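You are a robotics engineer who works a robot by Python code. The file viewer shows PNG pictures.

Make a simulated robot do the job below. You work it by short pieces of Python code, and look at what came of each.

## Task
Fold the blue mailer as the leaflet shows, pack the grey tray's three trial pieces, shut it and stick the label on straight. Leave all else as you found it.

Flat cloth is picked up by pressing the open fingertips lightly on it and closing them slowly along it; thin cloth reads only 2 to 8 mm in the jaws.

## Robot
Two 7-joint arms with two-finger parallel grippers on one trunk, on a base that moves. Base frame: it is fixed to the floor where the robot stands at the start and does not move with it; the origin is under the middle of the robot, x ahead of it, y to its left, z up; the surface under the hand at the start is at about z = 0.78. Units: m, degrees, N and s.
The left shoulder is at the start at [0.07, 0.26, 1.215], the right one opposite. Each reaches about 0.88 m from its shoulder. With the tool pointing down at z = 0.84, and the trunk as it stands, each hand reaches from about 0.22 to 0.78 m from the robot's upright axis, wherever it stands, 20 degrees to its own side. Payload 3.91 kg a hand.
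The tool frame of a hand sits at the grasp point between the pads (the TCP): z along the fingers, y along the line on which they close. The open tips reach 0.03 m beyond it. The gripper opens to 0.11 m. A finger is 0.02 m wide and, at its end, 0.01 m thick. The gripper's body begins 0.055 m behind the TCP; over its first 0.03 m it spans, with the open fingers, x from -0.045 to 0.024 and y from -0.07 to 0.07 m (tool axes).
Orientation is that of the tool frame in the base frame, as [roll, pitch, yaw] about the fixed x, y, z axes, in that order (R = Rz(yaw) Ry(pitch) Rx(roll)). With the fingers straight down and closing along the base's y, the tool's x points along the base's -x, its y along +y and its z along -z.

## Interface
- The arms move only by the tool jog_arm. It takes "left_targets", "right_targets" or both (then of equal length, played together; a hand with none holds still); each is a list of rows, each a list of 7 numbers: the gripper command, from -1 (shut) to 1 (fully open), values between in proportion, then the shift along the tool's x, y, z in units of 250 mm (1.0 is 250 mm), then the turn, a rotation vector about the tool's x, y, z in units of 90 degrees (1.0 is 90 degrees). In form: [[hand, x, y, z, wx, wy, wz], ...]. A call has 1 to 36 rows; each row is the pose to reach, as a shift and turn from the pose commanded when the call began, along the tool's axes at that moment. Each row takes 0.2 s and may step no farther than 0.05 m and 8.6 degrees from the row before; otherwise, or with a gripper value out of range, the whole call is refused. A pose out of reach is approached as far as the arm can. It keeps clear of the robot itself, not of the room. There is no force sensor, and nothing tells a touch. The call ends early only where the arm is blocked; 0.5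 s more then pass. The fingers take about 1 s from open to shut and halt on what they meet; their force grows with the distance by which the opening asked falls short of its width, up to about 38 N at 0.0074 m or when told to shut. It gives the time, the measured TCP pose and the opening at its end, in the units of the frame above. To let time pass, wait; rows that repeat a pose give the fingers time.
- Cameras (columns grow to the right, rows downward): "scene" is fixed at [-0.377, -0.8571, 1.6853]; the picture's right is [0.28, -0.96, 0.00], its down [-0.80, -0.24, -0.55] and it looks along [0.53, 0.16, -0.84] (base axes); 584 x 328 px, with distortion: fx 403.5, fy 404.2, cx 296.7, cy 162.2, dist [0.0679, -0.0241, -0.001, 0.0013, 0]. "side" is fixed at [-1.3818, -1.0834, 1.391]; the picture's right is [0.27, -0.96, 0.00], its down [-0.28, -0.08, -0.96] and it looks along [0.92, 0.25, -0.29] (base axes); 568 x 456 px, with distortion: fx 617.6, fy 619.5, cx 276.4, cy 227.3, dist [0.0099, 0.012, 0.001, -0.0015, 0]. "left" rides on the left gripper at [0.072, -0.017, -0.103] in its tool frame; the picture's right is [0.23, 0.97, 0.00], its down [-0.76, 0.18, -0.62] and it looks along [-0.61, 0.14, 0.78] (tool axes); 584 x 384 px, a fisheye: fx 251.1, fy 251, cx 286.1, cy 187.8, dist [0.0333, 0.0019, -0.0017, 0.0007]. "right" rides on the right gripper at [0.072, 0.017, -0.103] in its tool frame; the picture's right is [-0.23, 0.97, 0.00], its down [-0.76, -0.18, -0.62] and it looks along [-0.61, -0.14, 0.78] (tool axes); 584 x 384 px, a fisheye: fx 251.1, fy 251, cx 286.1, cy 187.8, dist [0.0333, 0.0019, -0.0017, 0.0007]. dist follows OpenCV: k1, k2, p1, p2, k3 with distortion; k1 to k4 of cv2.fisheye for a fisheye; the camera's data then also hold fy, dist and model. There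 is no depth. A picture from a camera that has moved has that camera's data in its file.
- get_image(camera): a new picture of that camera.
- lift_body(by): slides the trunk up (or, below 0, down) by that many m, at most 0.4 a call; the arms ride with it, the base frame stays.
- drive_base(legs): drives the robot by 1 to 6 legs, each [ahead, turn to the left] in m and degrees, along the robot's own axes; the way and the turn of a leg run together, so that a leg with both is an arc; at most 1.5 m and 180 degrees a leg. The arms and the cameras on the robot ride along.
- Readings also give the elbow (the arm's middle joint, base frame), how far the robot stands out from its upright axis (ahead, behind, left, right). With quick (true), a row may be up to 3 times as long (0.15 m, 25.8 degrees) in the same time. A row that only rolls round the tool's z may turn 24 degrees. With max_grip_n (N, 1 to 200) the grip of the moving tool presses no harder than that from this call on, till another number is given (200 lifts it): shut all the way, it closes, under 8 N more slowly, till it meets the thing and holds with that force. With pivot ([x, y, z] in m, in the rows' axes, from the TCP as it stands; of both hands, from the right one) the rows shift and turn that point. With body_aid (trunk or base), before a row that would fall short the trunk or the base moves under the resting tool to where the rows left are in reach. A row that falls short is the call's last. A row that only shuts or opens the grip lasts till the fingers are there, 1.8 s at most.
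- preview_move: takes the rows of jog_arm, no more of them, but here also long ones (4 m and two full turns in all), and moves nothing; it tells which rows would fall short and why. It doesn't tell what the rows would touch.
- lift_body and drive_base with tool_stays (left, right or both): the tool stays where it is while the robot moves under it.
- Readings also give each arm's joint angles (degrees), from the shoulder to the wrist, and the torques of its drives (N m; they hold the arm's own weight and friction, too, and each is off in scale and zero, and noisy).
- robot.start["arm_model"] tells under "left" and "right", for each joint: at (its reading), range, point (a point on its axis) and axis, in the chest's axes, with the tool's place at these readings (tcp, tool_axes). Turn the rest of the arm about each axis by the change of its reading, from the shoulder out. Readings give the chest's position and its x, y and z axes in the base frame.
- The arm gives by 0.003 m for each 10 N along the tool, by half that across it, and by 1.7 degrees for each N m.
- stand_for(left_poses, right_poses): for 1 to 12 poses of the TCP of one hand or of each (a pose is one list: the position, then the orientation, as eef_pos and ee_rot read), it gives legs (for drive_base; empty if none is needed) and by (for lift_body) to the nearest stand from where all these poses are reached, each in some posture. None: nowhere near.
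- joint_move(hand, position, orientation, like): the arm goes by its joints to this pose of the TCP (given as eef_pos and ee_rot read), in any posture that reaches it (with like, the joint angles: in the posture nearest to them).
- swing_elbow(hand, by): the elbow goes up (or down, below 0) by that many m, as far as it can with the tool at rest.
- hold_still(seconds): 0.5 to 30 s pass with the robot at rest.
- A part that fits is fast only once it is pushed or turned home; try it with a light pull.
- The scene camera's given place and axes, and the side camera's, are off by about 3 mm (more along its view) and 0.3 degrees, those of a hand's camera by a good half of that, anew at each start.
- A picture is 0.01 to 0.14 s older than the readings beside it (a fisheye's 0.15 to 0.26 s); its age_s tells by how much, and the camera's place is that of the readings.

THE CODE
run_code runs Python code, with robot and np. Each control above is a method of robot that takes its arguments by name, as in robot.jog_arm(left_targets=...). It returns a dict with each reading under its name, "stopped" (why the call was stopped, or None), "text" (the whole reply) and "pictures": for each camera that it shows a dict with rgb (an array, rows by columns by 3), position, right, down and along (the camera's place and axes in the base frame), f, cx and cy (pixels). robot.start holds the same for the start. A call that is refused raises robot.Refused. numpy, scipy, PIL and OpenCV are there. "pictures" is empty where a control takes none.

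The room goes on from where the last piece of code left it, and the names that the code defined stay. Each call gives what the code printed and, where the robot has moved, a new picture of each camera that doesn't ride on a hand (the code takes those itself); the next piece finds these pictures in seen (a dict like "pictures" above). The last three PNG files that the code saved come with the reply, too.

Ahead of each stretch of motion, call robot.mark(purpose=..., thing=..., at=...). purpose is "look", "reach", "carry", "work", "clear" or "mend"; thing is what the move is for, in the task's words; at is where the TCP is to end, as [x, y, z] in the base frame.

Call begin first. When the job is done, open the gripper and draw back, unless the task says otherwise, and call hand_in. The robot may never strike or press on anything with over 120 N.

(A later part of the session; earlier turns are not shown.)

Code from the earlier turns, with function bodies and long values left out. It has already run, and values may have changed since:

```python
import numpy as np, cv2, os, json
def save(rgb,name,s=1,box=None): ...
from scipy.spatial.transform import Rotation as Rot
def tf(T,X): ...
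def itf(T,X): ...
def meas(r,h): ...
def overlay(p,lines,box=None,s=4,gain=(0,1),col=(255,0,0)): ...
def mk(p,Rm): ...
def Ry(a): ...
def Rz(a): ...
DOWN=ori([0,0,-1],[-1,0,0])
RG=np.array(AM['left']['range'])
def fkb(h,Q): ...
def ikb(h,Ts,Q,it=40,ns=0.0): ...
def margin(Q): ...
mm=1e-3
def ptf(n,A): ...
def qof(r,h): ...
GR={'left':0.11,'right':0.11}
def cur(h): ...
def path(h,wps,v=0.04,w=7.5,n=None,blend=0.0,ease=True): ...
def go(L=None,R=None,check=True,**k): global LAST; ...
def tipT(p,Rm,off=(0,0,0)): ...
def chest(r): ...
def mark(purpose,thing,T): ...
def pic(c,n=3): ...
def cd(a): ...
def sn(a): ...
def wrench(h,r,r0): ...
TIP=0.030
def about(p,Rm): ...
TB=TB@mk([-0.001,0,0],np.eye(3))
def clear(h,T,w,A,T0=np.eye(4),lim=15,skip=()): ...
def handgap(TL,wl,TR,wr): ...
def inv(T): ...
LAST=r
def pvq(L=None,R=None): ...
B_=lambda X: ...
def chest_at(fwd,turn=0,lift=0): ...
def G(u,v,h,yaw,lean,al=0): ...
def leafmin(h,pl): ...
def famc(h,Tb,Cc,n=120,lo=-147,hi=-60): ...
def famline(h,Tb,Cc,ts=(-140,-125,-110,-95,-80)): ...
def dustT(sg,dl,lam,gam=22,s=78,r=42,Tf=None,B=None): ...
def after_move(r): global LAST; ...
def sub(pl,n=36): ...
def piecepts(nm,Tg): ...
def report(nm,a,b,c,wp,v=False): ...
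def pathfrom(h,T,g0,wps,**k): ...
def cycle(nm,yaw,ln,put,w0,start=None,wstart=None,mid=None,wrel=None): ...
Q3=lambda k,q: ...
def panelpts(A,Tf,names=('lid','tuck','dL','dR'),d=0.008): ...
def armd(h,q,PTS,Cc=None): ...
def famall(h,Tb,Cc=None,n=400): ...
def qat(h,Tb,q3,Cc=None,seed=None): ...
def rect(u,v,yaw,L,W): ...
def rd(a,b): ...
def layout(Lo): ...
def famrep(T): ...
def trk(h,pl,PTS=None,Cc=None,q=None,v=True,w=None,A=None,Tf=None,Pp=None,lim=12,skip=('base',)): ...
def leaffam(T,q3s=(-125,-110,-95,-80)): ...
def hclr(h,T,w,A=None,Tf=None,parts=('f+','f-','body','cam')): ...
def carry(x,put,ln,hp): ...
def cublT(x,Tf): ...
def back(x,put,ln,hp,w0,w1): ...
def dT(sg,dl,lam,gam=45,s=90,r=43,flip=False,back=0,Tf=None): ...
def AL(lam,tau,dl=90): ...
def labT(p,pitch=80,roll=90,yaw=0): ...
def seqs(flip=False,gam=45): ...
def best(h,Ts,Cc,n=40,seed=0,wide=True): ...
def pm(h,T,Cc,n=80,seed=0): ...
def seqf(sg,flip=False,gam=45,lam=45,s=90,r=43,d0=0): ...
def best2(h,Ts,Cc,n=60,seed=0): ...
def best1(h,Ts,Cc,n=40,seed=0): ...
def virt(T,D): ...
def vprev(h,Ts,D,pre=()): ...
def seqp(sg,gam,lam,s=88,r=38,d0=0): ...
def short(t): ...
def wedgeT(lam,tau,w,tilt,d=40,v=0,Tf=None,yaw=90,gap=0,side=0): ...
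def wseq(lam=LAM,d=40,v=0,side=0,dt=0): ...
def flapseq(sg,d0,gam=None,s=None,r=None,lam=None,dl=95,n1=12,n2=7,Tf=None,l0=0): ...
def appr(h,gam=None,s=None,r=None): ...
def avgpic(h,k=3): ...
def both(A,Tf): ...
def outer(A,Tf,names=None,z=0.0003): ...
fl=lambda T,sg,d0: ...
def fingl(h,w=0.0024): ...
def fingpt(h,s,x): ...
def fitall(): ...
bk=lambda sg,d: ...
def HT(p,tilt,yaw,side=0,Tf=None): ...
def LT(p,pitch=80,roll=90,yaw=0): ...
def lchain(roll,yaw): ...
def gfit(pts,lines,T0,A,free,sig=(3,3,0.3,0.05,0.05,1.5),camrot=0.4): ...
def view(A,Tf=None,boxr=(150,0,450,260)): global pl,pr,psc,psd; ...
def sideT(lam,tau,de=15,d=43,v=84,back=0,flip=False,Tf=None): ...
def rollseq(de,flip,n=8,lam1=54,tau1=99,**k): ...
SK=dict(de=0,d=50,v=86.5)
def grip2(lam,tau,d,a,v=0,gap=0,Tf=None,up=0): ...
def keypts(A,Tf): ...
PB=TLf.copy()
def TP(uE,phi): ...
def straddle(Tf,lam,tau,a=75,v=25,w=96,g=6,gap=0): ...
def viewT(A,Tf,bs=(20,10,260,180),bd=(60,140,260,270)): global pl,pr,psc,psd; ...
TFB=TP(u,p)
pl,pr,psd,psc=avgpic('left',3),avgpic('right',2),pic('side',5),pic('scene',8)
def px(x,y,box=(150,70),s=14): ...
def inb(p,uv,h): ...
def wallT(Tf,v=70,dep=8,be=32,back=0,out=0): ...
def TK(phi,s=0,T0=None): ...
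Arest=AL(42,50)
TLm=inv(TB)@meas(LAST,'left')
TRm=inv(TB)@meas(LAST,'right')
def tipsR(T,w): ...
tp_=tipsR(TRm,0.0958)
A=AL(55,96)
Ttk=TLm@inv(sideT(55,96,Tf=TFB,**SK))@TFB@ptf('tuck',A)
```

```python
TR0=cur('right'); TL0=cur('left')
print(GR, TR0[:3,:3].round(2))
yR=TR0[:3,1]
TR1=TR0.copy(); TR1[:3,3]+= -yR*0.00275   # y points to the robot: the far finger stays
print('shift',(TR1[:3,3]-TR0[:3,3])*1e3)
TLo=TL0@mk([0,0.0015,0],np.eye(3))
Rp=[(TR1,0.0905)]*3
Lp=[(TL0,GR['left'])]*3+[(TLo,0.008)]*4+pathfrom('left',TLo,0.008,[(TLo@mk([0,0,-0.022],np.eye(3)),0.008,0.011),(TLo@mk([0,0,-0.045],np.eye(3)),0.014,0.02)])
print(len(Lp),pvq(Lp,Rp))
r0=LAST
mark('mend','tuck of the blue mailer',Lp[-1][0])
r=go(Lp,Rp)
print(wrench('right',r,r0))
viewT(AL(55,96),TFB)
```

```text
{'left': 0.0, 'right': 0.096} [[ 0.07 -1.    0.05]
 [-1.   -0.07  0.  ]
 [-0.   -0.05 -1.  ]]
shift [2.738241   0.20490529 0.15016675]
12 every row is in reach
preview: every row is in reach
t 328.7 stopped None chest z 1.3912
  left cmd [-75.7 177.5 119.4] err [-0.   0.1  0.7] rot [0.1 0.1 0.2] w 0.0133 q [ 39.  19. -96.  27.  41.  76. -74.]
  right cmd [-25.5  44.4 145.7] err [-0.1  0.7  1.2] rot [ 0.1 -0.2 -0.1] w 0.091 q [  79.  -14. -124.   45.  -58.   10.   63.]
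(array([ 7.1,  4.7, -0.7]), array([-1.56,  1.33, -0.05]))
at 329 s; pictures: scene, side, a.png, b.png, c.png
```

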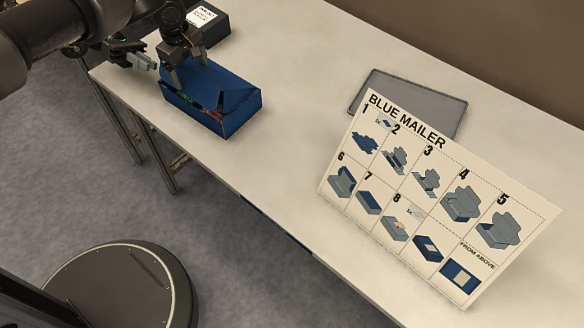

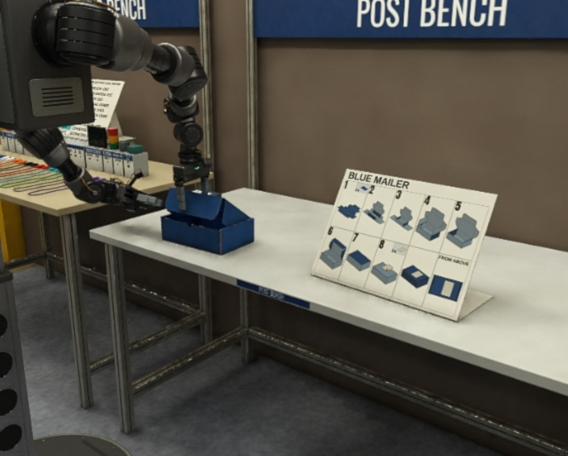

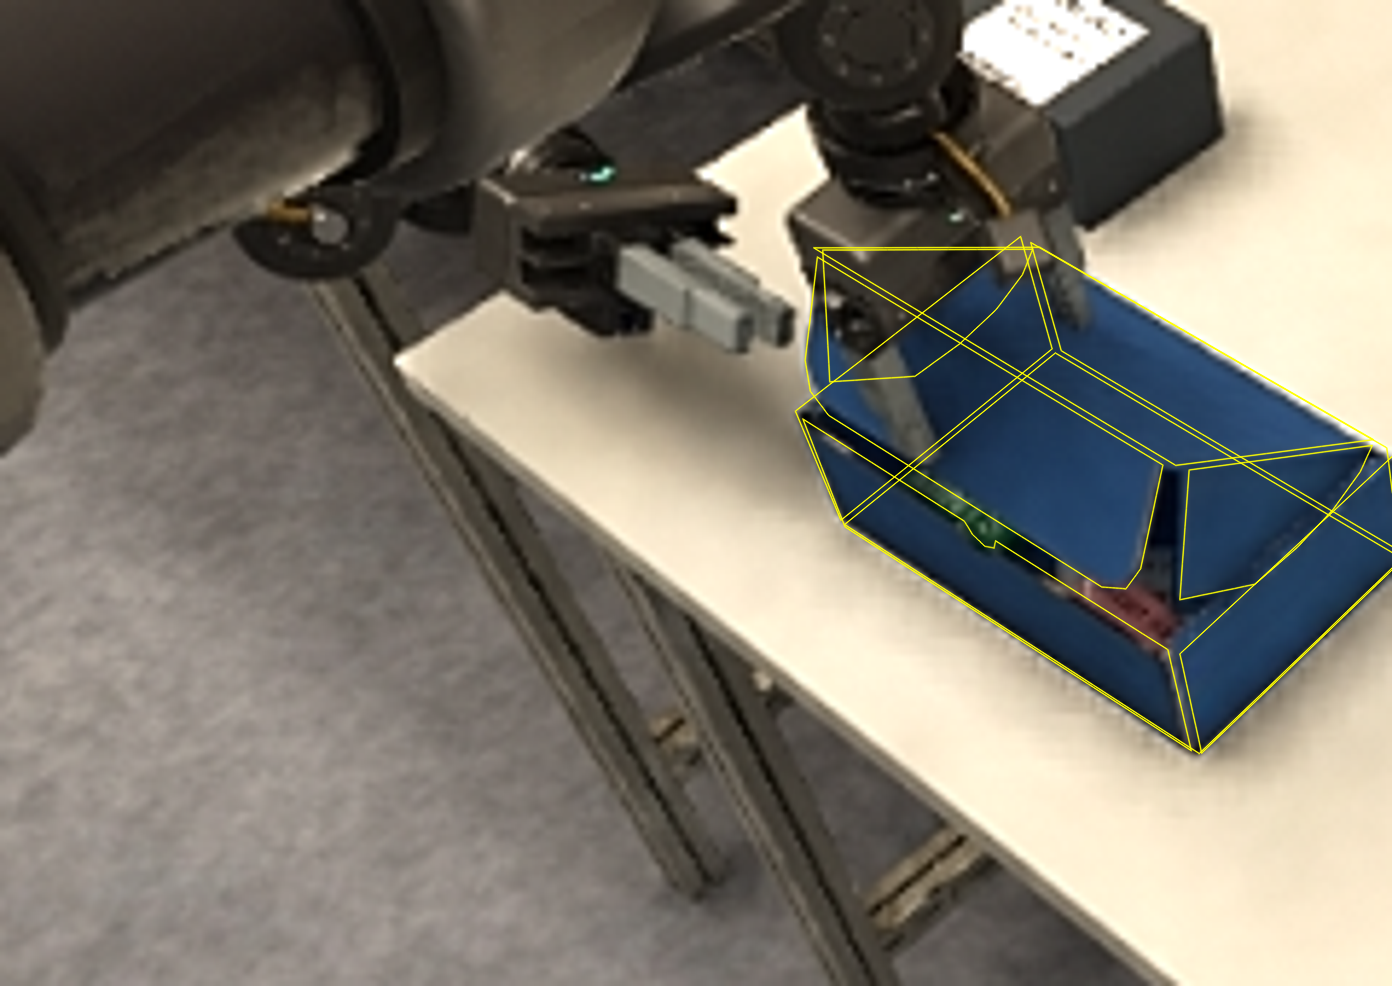

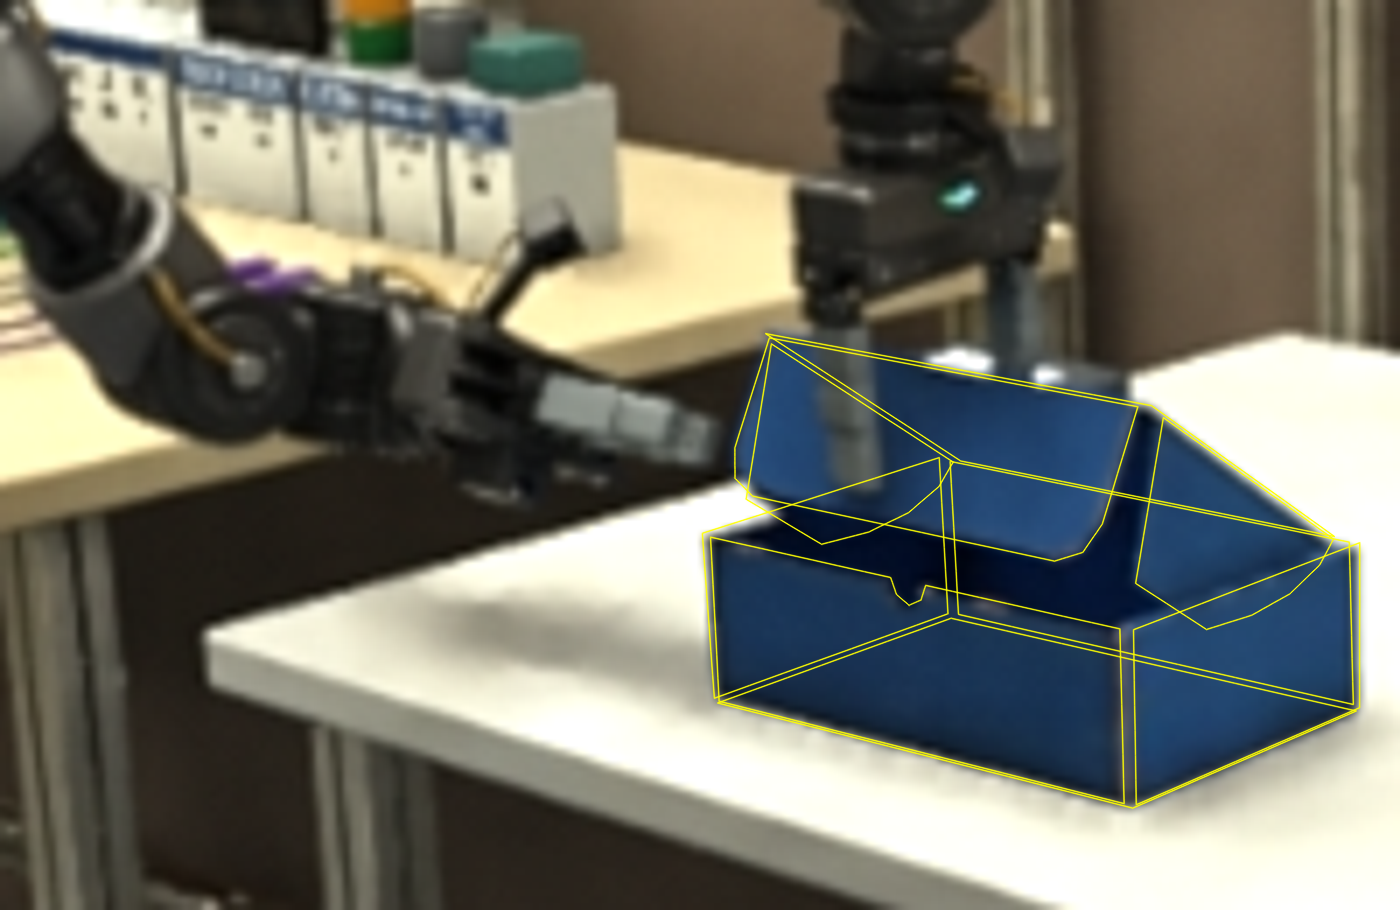

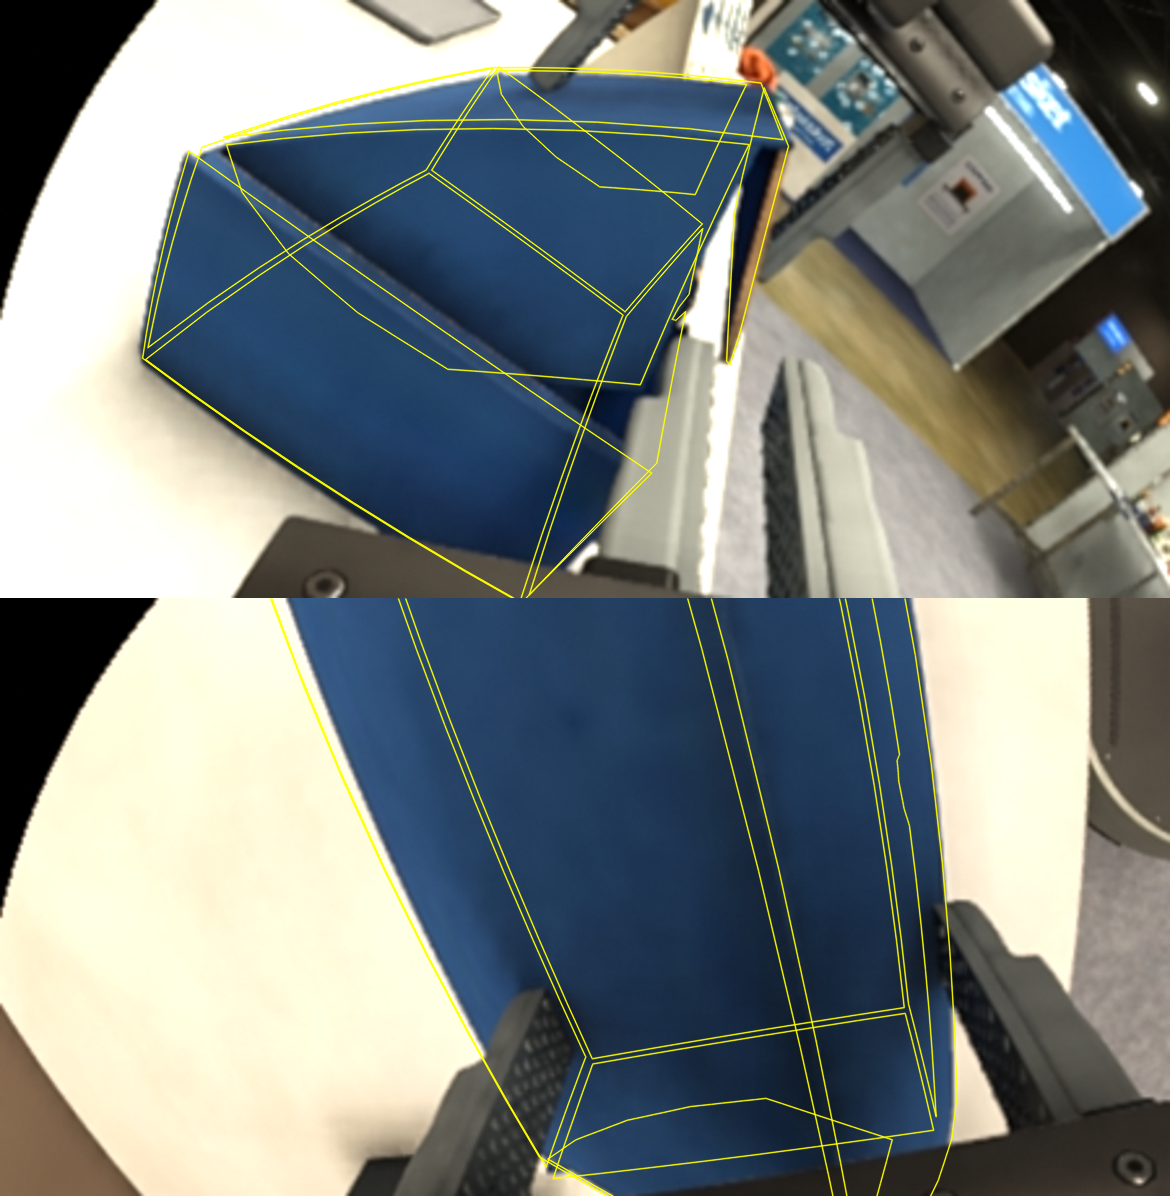

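```python
def tipsT(Pn,tilt,w,Tf=None):
    """right hand with its near fingertip's inner edge at Pn (box frame, mm)"""
    Tf=TFB if Tf is None else Tf
    e=np.array([cd(tilt),0,sn(tilt)]); return Tf@tipT(np.array(Pn)+e*w/2,Ry(-tilt)@Rz(90)@DOWN)
def onT(lam,tau,d,v=25,off=0): return tf(ptf('tuck',AL(lam,tau)),np.array([[299.5+d,v,0.3-off]])*mm)[0]*1e3
T_,w_,t_=grip2(55,96,55,75,25); print((T_[:3,3]*1e3).round(1),w_,t_,(cur('right')[:3,3]*1e3).round(1),np.degrees(Rot.from_matrix(T_[:3,:3].T@cur('right')[:3,:3]).as_rotvec()).round(1))
wp=[]
for lam,tau in((55,86),(54,77),(52,69)):
    T_,w_,t_=grip2(lam,tau,55,74,25,gap=-1.5); wp.append((T_,w_,0.008)); print(lam,tau,(T_[:3,3]*1e3).round(1),round(w_*1e3,1),round(t_,1))
for lam,tau,d,tl in((47,58,53,-9),(41,46,51,-9),(36,36,50,-7)):
    wp.append((tipsT(onT(lam,tau,d),tl,108),0.108,0.016)); print((wp[-1][0][:3,3]*1e3).round(1))
RWAIT=tipsT([-120,-5,285],3,108)
wp.append((RWAIT,0.108,0.035))
Rp=path('right',wp,blend=0.5)
LPRE=wallT(TFB,70,8,32,back=62,out=1)
Lp=[(cur('left'),GR['left'])]*4+path('left',[(LPRE,0.020)],n=len(Rp)-4)
print(len(Rp),pvq(Lp,Rp)); print((LPRE[:3,3]*1e3).round(0))
trk('right',Rp[::2],PTS=panelpts(AL(42,50),TFB),A=AL(42,50),lim=0);
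trk('left',Lp[::2],PTS=panelpts(AL(42,50),TFB),A=AL(42,50),lim=15);
print([handgap(a[0],a[1],b[0],b[1]) for a,b in zip(Lp[::2],Rp[::2])])
for p in(0,15,30,45): print(p,clear('right',RWAIT,0.108,AL(36,45),TK(p,60*min(p/25,1)),lim=60),handgap(wallT(TK(p,60*min(p/25,1))),0,RWAIT,.108))
```

```text
[-24.3  44.5 147.7] 0.09103245953976291 3.603232902869296 [-25.5  44.4 145.7] [-0.6  0.  -0. ]
55 86 [-26.9  44.3 150.8] 96.3 0.4
54 77 [-26.8  44.3 155.8] 102.5 -4.0
52 69 [-24.4  44.5 162.5] 107.5 -9.2
[-20.2  44.8 187.4]
[ -8.3  45.7 214.6]
[  4.8  46.6 237.4]
12 every row is in reach
[-81. 164. 118.]
  [-26.  44. 149.] [  78.  -15. -125.   41.  -59.   14.   60.] e 0.0 m 8 lid 112 leaf 413  f+/tuck:-0.1 f-/lid:-1.2
  [-24.  45. 166.] [  78.  -23. -147.   25.  -54.   47.   63.] e 13.1 m 0 lid 127 leaf 400  f+/tuck:-0.7 f-/lid:-1.1
  [-17.  45. 194.] [  82.  -23. -147.   28.  -55.   48.   64.] e 8.5 m 0 lid 157 leaf 409  f+/tuck:-1
  [ -4.  46. 222.] [  85.  -23. -147.   29.  -54.   51.   65.] e 9.9 m 0 lid 186 leaf 415  
  [-10.  38. 257.] [  91.  -15. -128.   45.  -64.   31.   62.] e 0.0 m 8 lid 219 leaf 419  
  [-49.  17. 305.] [  97.   -2. -113.   76.  -69.   11.   75.] e 0.0 m 15 lid 269 leaf 423  
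  [-76. 178. 119.] [ 39.  18. -96.  27.  40.  76. -74.] e 0.0 m 25 lid 202 leaf 606  
  [-76. 178. 119.] [ 39.  18. -96.  27.  40.  76. -74.] e 0.0 m 25 lid 202 leaf 606  
  [-76. 177. 119.] [  41.   20. -101.   29.   43.   72.  -73.] e 0.0 m 27 lid 201 leaf 605  
  [-77. 173. 119.] [  50.   22. -128.   37.   56.   54.  -71.] e 0.0 m 19 lid 192 leaf 601  
  [-79. 169. 119.] [  62.   23. -147.   53.   51.   37.  -83.] e 0.1 m 0 lid 177 leaf 595  f-/dL:13.1
  [-80. 165. 118.] [  70.   24. -147.   68.   34.   28. -102.] e 0.0 m 0 lid 162 leaf 588  f-/dL:12.5
[91, 97, 103, 116, 145, 172]
0  139
15  126
30 f-/tuck:30 116
45  129
at 329 s; pictures: scene, side
```

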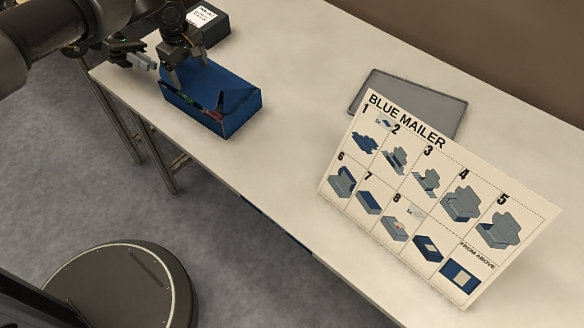

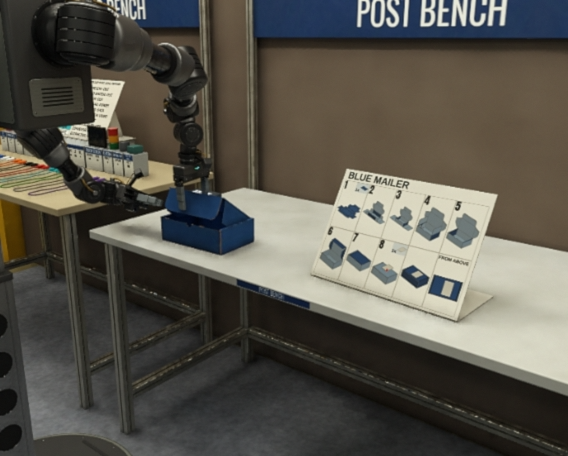

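```python
for be,v_,dep in((32,70,8),(28,63,7),(24,58,6)):
    ch=[(wallT(TFB,v_,dep,be,back=b,out=1),0.02) for b in(66,33,0)]+[(wallT(TK(p,60*min(p/25,1)),v_,dep,be),0) for p in (8,16,25,35,45,50,25,0)]
    print(be,short(pvq(ch,None)),clear('left',wallT(TFB,v_,dep,be),0.02,AL(42,50),TFB,lim=12,skip=('F',)))
    trk('left',pathfrom('left',cur('left'),.014,[(c[0],c[1]) for c in ch[:8]])[::2],PTS=panelpts(AL(42,50),TFB),A=AL(42,50),lim=-5)
wp=[]
for lam,tau in((56,86),(57,78),(57,70)):
    T_,w_,t_=grip2(lam,tau,55,74,25,gap=-1.5); wp.append((T_,w_,0.006)); print(lam,tau,(T_[:3,3]*1e3).round(1),round(w_*1e3,1),round(t_,1))
for lam,tau,d,tl in((52,60,54,-2),(45,49,52,0),(38,38,51,2)):
    wp.append((tipsT(onT(lam,tau,d),tl,108),0.108,0.014)); print((wp[-1][0][:3,3]*1e3).round(1))
RWAIT=tipsT([-135,-5,290],6,108)
wp.append((RWAIT,0.108,0.035))
Rp=path('right',wp,blend=0.5)
trk('right',Rp,PTS=panelpts(AL(42,50),TFB),A=AL(42,50),lim=-5);
```

```text
32 ok f-/eFL:10.6 f-/oL:9.7 f-/sL:5.2 f-/iL:6 f-/dL:8.8
  [-76. 177. 119.] [  41.   20. -102.   29.   44.   72.  -73.] e 0.0 m 27 lid 201 leaf 605  
  [-78. 173. 120.] [  52.   22. -135.   39.   59.   49.  -70.] e 0.0 m 12 lid 190 leaf 601  
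  [-80. 170. 120.] [  66.   24. -147.   60.   44.   34.  -92.] e 0.1 m 0 lid 173 leaf 596  
  [-80. 151. 110.] [  70.   23. -147.   68.   31.   25. -105.] e 0.3 m 0 lid 143 leaf 573  
  [-80. 111. 100.] [  68.   19. -142.   64.   26.   28. -100.] e 0.0 m 5 lid 102 leaf 532  
  [-85. 111. 133.] [  70.   20. -138.   66.   20.   37.  -90.] e 0.0 m 9 lid 107 leaf 536  
  [-61. 112. 158.] [  69.   19. -131.   55.   15.   54.  -78.] e 0.0 m 16 lid 116 leaf 535  
  [-30. 115. 170.] [  64.   13. -123.   35.   10.   73.  -69.] e 0.0 m 24 lid 129 leaf 534  
28 ok f-/eFL:11.9 f-/oL:10.5 f-/sL:6.2 f-/iL:7 f-/dL:8.8
  [-76. 176. 119.] [  41.   19. -102.   29.   44.   72.  -73.] e 0.0 m 27 lid 200 leaf 605  
  [-78. 171. 118.] [  51.   21. -134.   37.   59.   49.  -71.] e 0.0 m 13 lid 189 leaf 599  
  [-80. 166. 116.] [  65.   23. -147.   59.   45.   33.  -94.] e 0.1 m 0 lid 170 leaf 592  
  [-78. 123.  94.] [  65.   18. -146.   59.   38.   27. -100.] e 0.0 m 1 lid 118 leaf 545  
  [-83. 105. 113.] [  67.   18. -142.   62.   31.   32.  -93.] e 0.0 m 5 lid 104 leaf 530  
  [-82. 105. 144.] [  69.   20. -137.   62.   26.   43.  -81.] e 0.0 m 10 lid 109 leaf 532  
  [-41. 108. 166.] [  64.   16. -126.   43.   20.   64.  -66.] e 0.0 m 21 lid 119 leaf 531  
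24 ok f-/eFL:11.2 f-/oL:9.8 f-/sL:5.7 f-/iL:6.6 f-/dL:9.7
  [-76. 176. 119.] [  40.   19. -101.   28.   44.   73.  -74.] e 0.0 m 26 lid 200 leaf 604  
  [-78. 170. 115.] [  49.   21. -129.   34.   59.   53.  -72.] e 0.0 m 18 lid 189 leaf 598  
  [-80. 163. 112.] [  62.   22. -147.   54.   51.   35.  -91.] e 0.1 m 0 lid 171 leaf 590  
  [-77. 113.  89.] [  60.   16. -146.   52.   44.   30.  -96.] e 0.0 m 1 lid 114 leaf 536  
  [-83. 101. 114.] [  64.   18. -143.   58.   38.   34.  -88.] e 0.0 m 4 lid 106 leaf 528  
  [-81. 101. 144.] [  66.   19. -138.   59.   33.   43.  -77.] e 0.0 m 9 lid 109 leaf 530  
  [-41. 104. 165.] [  62.   16. -125.   41.   27.   63.  -62.] e 0.0 m 22 lid 116 leaf 528  
56 86 [-28.1  44.2 148.9] 96.3 1.4
57 78 [-30.6  44.  149.6] 101.8 -0.6
57 70 [-31.4  44.  152.5] 106.9 -3.8
[-30.7  44.  177.9]
[-21.   44.7 210.1]
[ -5.7  45.9 239.9]
  [-27.  44. 148.] [  78.  -15. -124.   43.  -59.   12.   61.] e 0.0 m 8 lid 110 leaf 413  
  [-31.  44. 152.] [  78.  -17. -126.   37.  -61.   19.   58.] e 0.0 m 6 lid 114 leaf 413  
  [-31.  44. 163.] [  79.  -17. -125.   38.  -63.   19.   58.] e 0.0 m 6 lid 125 leaf 415  
  [-30.  44. 177.] [  81.  -15. -122.   42.  -64.   16.   59.] e 0.0 m 8 lid 139 leaf 417  
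  [-27.  44. 190.] [  82.  -14. -120.   45.  -65.   15.   60.] e 0.0 m 9 lid 152 leaf 418  
  [-23.  45. 203.] [  83.  -13. -119.   46.  -66.   14.   60.] e 0.0 m 10 lid 165 leaf 420  
  [-18.  45. 215.] [  85.  -13. -118.   48.  -66.   13.   60.] e 0.0 m 10 lid 177 leaf 421  
  [-12.  45. 227.] [  86.  -13. -117.   48.  -67.   13.   60.] e 0.0 m 10 lid 189 leaf 422  
  [ -9.  45. 241.] [  87.  -12. -116.   50.  -67.   12.   61.] e 0.0 m 11 lid 203 leaf 423  
  [-25.  36. 263.] [  90.   -7. -112.   62.  -69.    7.   67.] e 0.0 m 15 lid 225 leaf 419  
  [-45.  26. 288.] [  93.   -2. -108.   74.  -71.    3.   73.] e 0.0 m 13 lid 251 leaf 415  
  [-66.  16. 313.] [  95.    1. -106.   84.  -73.    1.   79.] e 0.0 m 11 lid 276 leaf 418  
  [-76.  10. 325.] [  97.    2. -106.   89.  -74.    1.   83.] e 0.0 m 10 lid 289 leaf 422
at 329 s; pictures: scene, side
```

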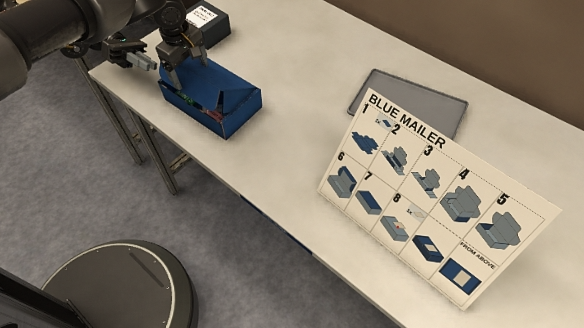

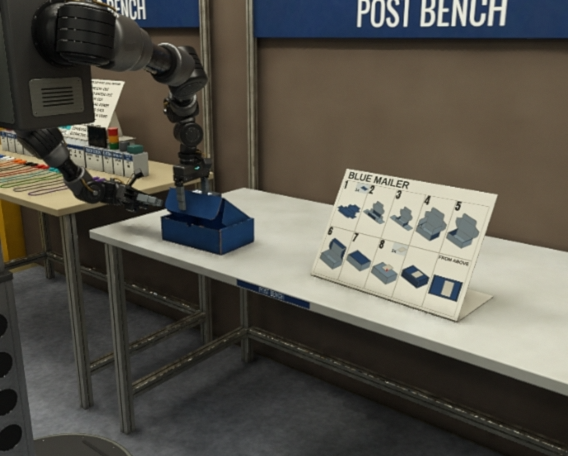

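```python
WK=dict(v=63,dep=7,be=28)
R1p=path('right',wp[:3],n=5,ease=False)
LPRE=wallT(TFB,back=68,out=1,**WK)
mark('mend','lid of the blue mailer',RWAIT)
r=go(None,R1p)
PM70=(avgpic('left',2),avgpic('right',2),pic('scene'),pic('side'),LAST)
R2p=path('right',wp[3:],blend=0.4)
Lp=path('left',[(LPRE,0.020)],n=len(R2p))
r=go(Lp,R2p)
viewT(AL(42,50),TFB)
Bn=outer(AL(57,70),TFB,('base','oL','oR','dL','dR','lid','F','B','tuck'))
save(np.vstack([overlay(PM70[0],Bn,(0,0,450,230),2.6,(0,1.3)),overlay(pl,outer(AL(42,50),TFB,('base','oL','oR','dL','dR','lid','F','B','tuck')),(0,0,450,230),2.6,(0,1.3))]),'c.png')
```

```text
preview: every row is in reach
t 330.2 stopped None chest z 1.3915
  left cmd [-75.7 177.5 119.4] err [ 0.5 -0.2  0.6] rot [0.1 0.1 0.2] w 0.0133 q [ 39.  18. -96.  27.  40.  76. -74.]
  right cmd [-31.4  44.  152.5] err [0.8 0.6 2.4] rot [-0.1  0.  -0.3] w 0.1077 q [  78.  -19. -129.   34.  -61.   23.   58.]
preview: every row is in reach
t 333.2 stopped None chest z 1.3895
  left cmd [-80.9 165.1 116.6] err [-1.3  1.2  0.3] rot [0.2 0.1 0.2] w 0.0196 q [  69.   24. -148.   67.   37.   28. -103.]
  right cmd [-75.8  10.5 325.3] err [0.2 0.4 2.6] rot [-0.2 -0.1 -0.1] w 0.1072 q [ 100.    1. -110.   90.  -70.    4.   85.]
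at 333 s; pictures: scene, side, a.png, b.png, c.png
```

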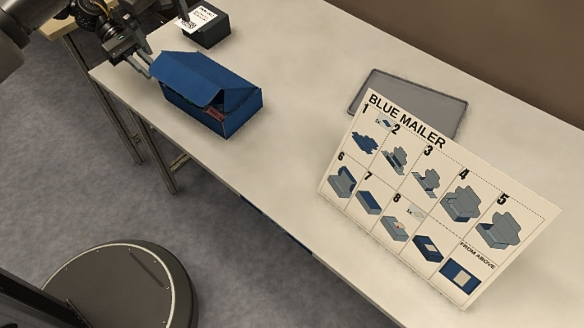

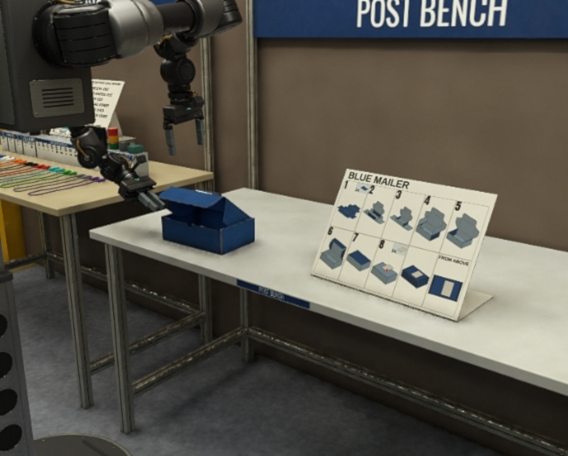

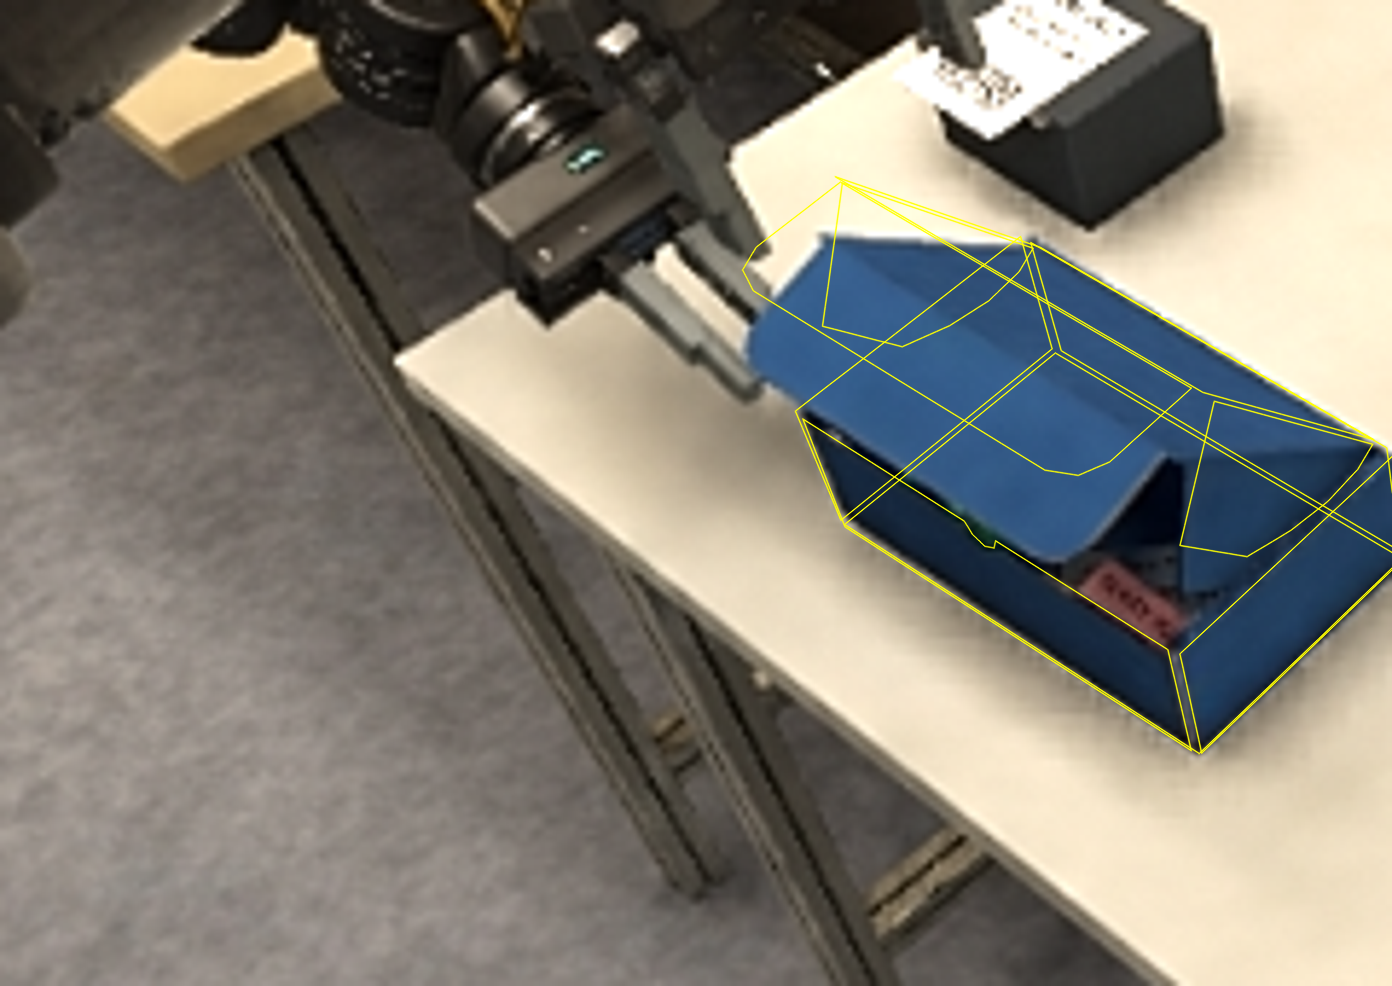

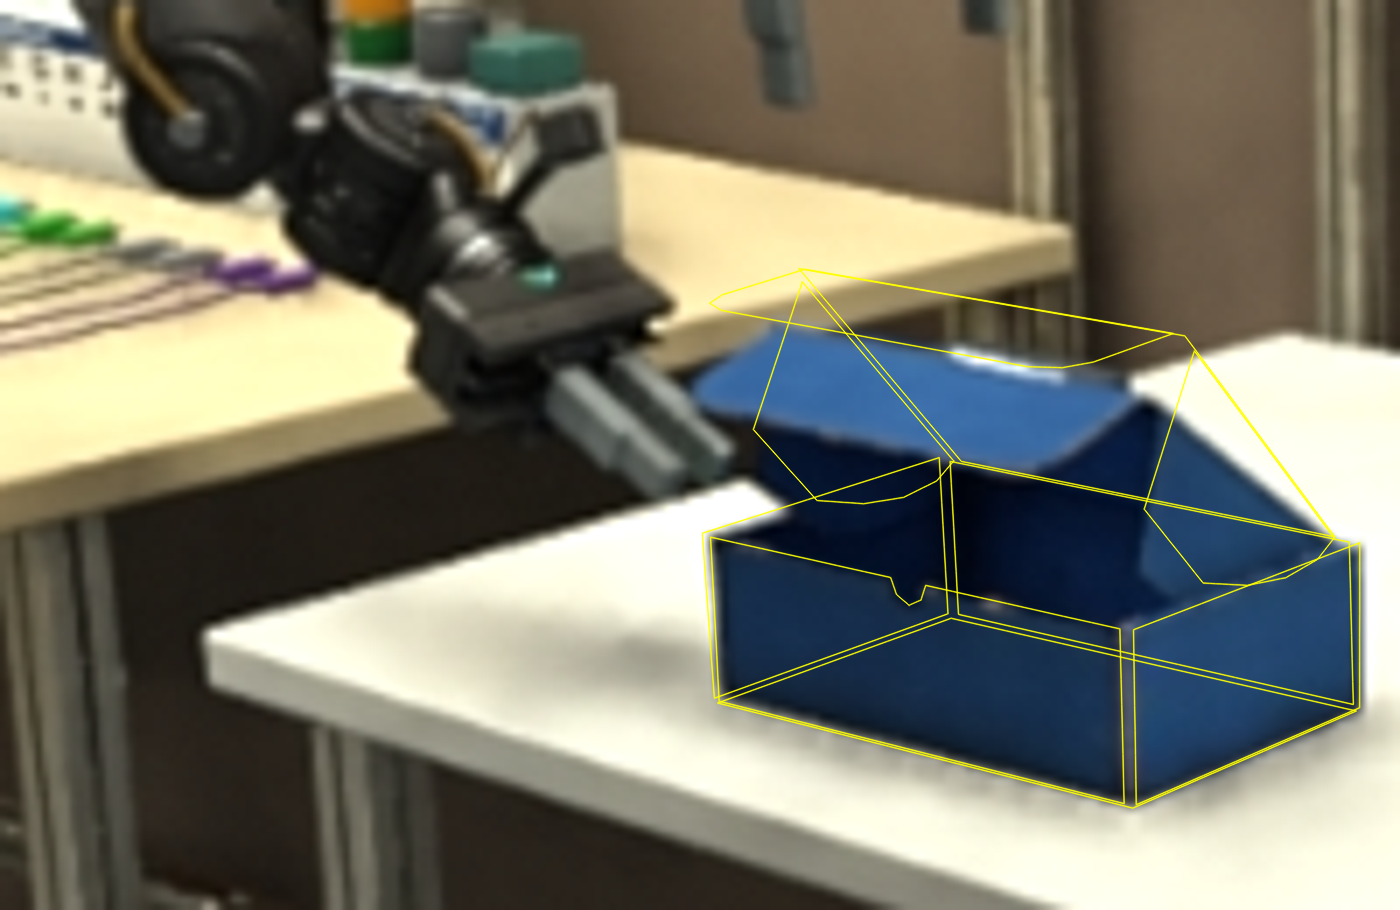

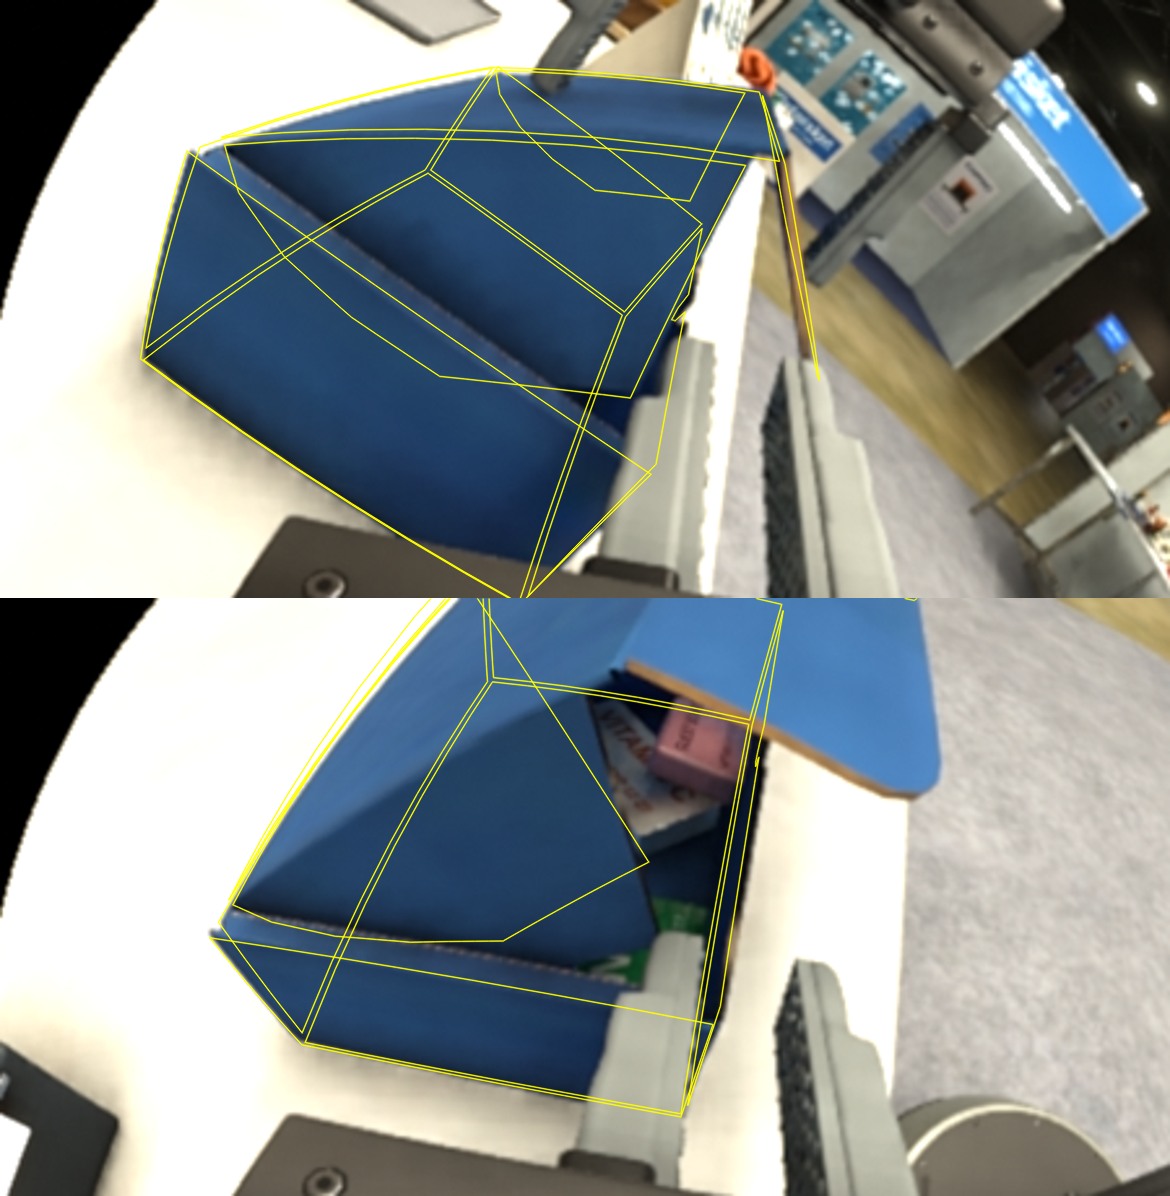

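```python
pl=avgpic('left',6); pr=avgpic('right',3); psc=avgpic('scene',6); psd=avgpic('side',6)
save(overlay(pl,[],(200,0,380,180),7,(0,2.0)),'a.png')
A=AL(53,58)
save(overlay(pl,outer(A,TFB,('base','oL','dL','lid','F','tuck')),(60,0,380,220),4.2,(0,1.6)),'b.png')
save(overlay(pr,outer(A,TFB,('base','oL','oR','lid','F','tuck')),(100,40,420,260),4.2,(0,1.3)),'c.png')
```

```text
at 333 s; pictures: a.png, b.png, c.png
```

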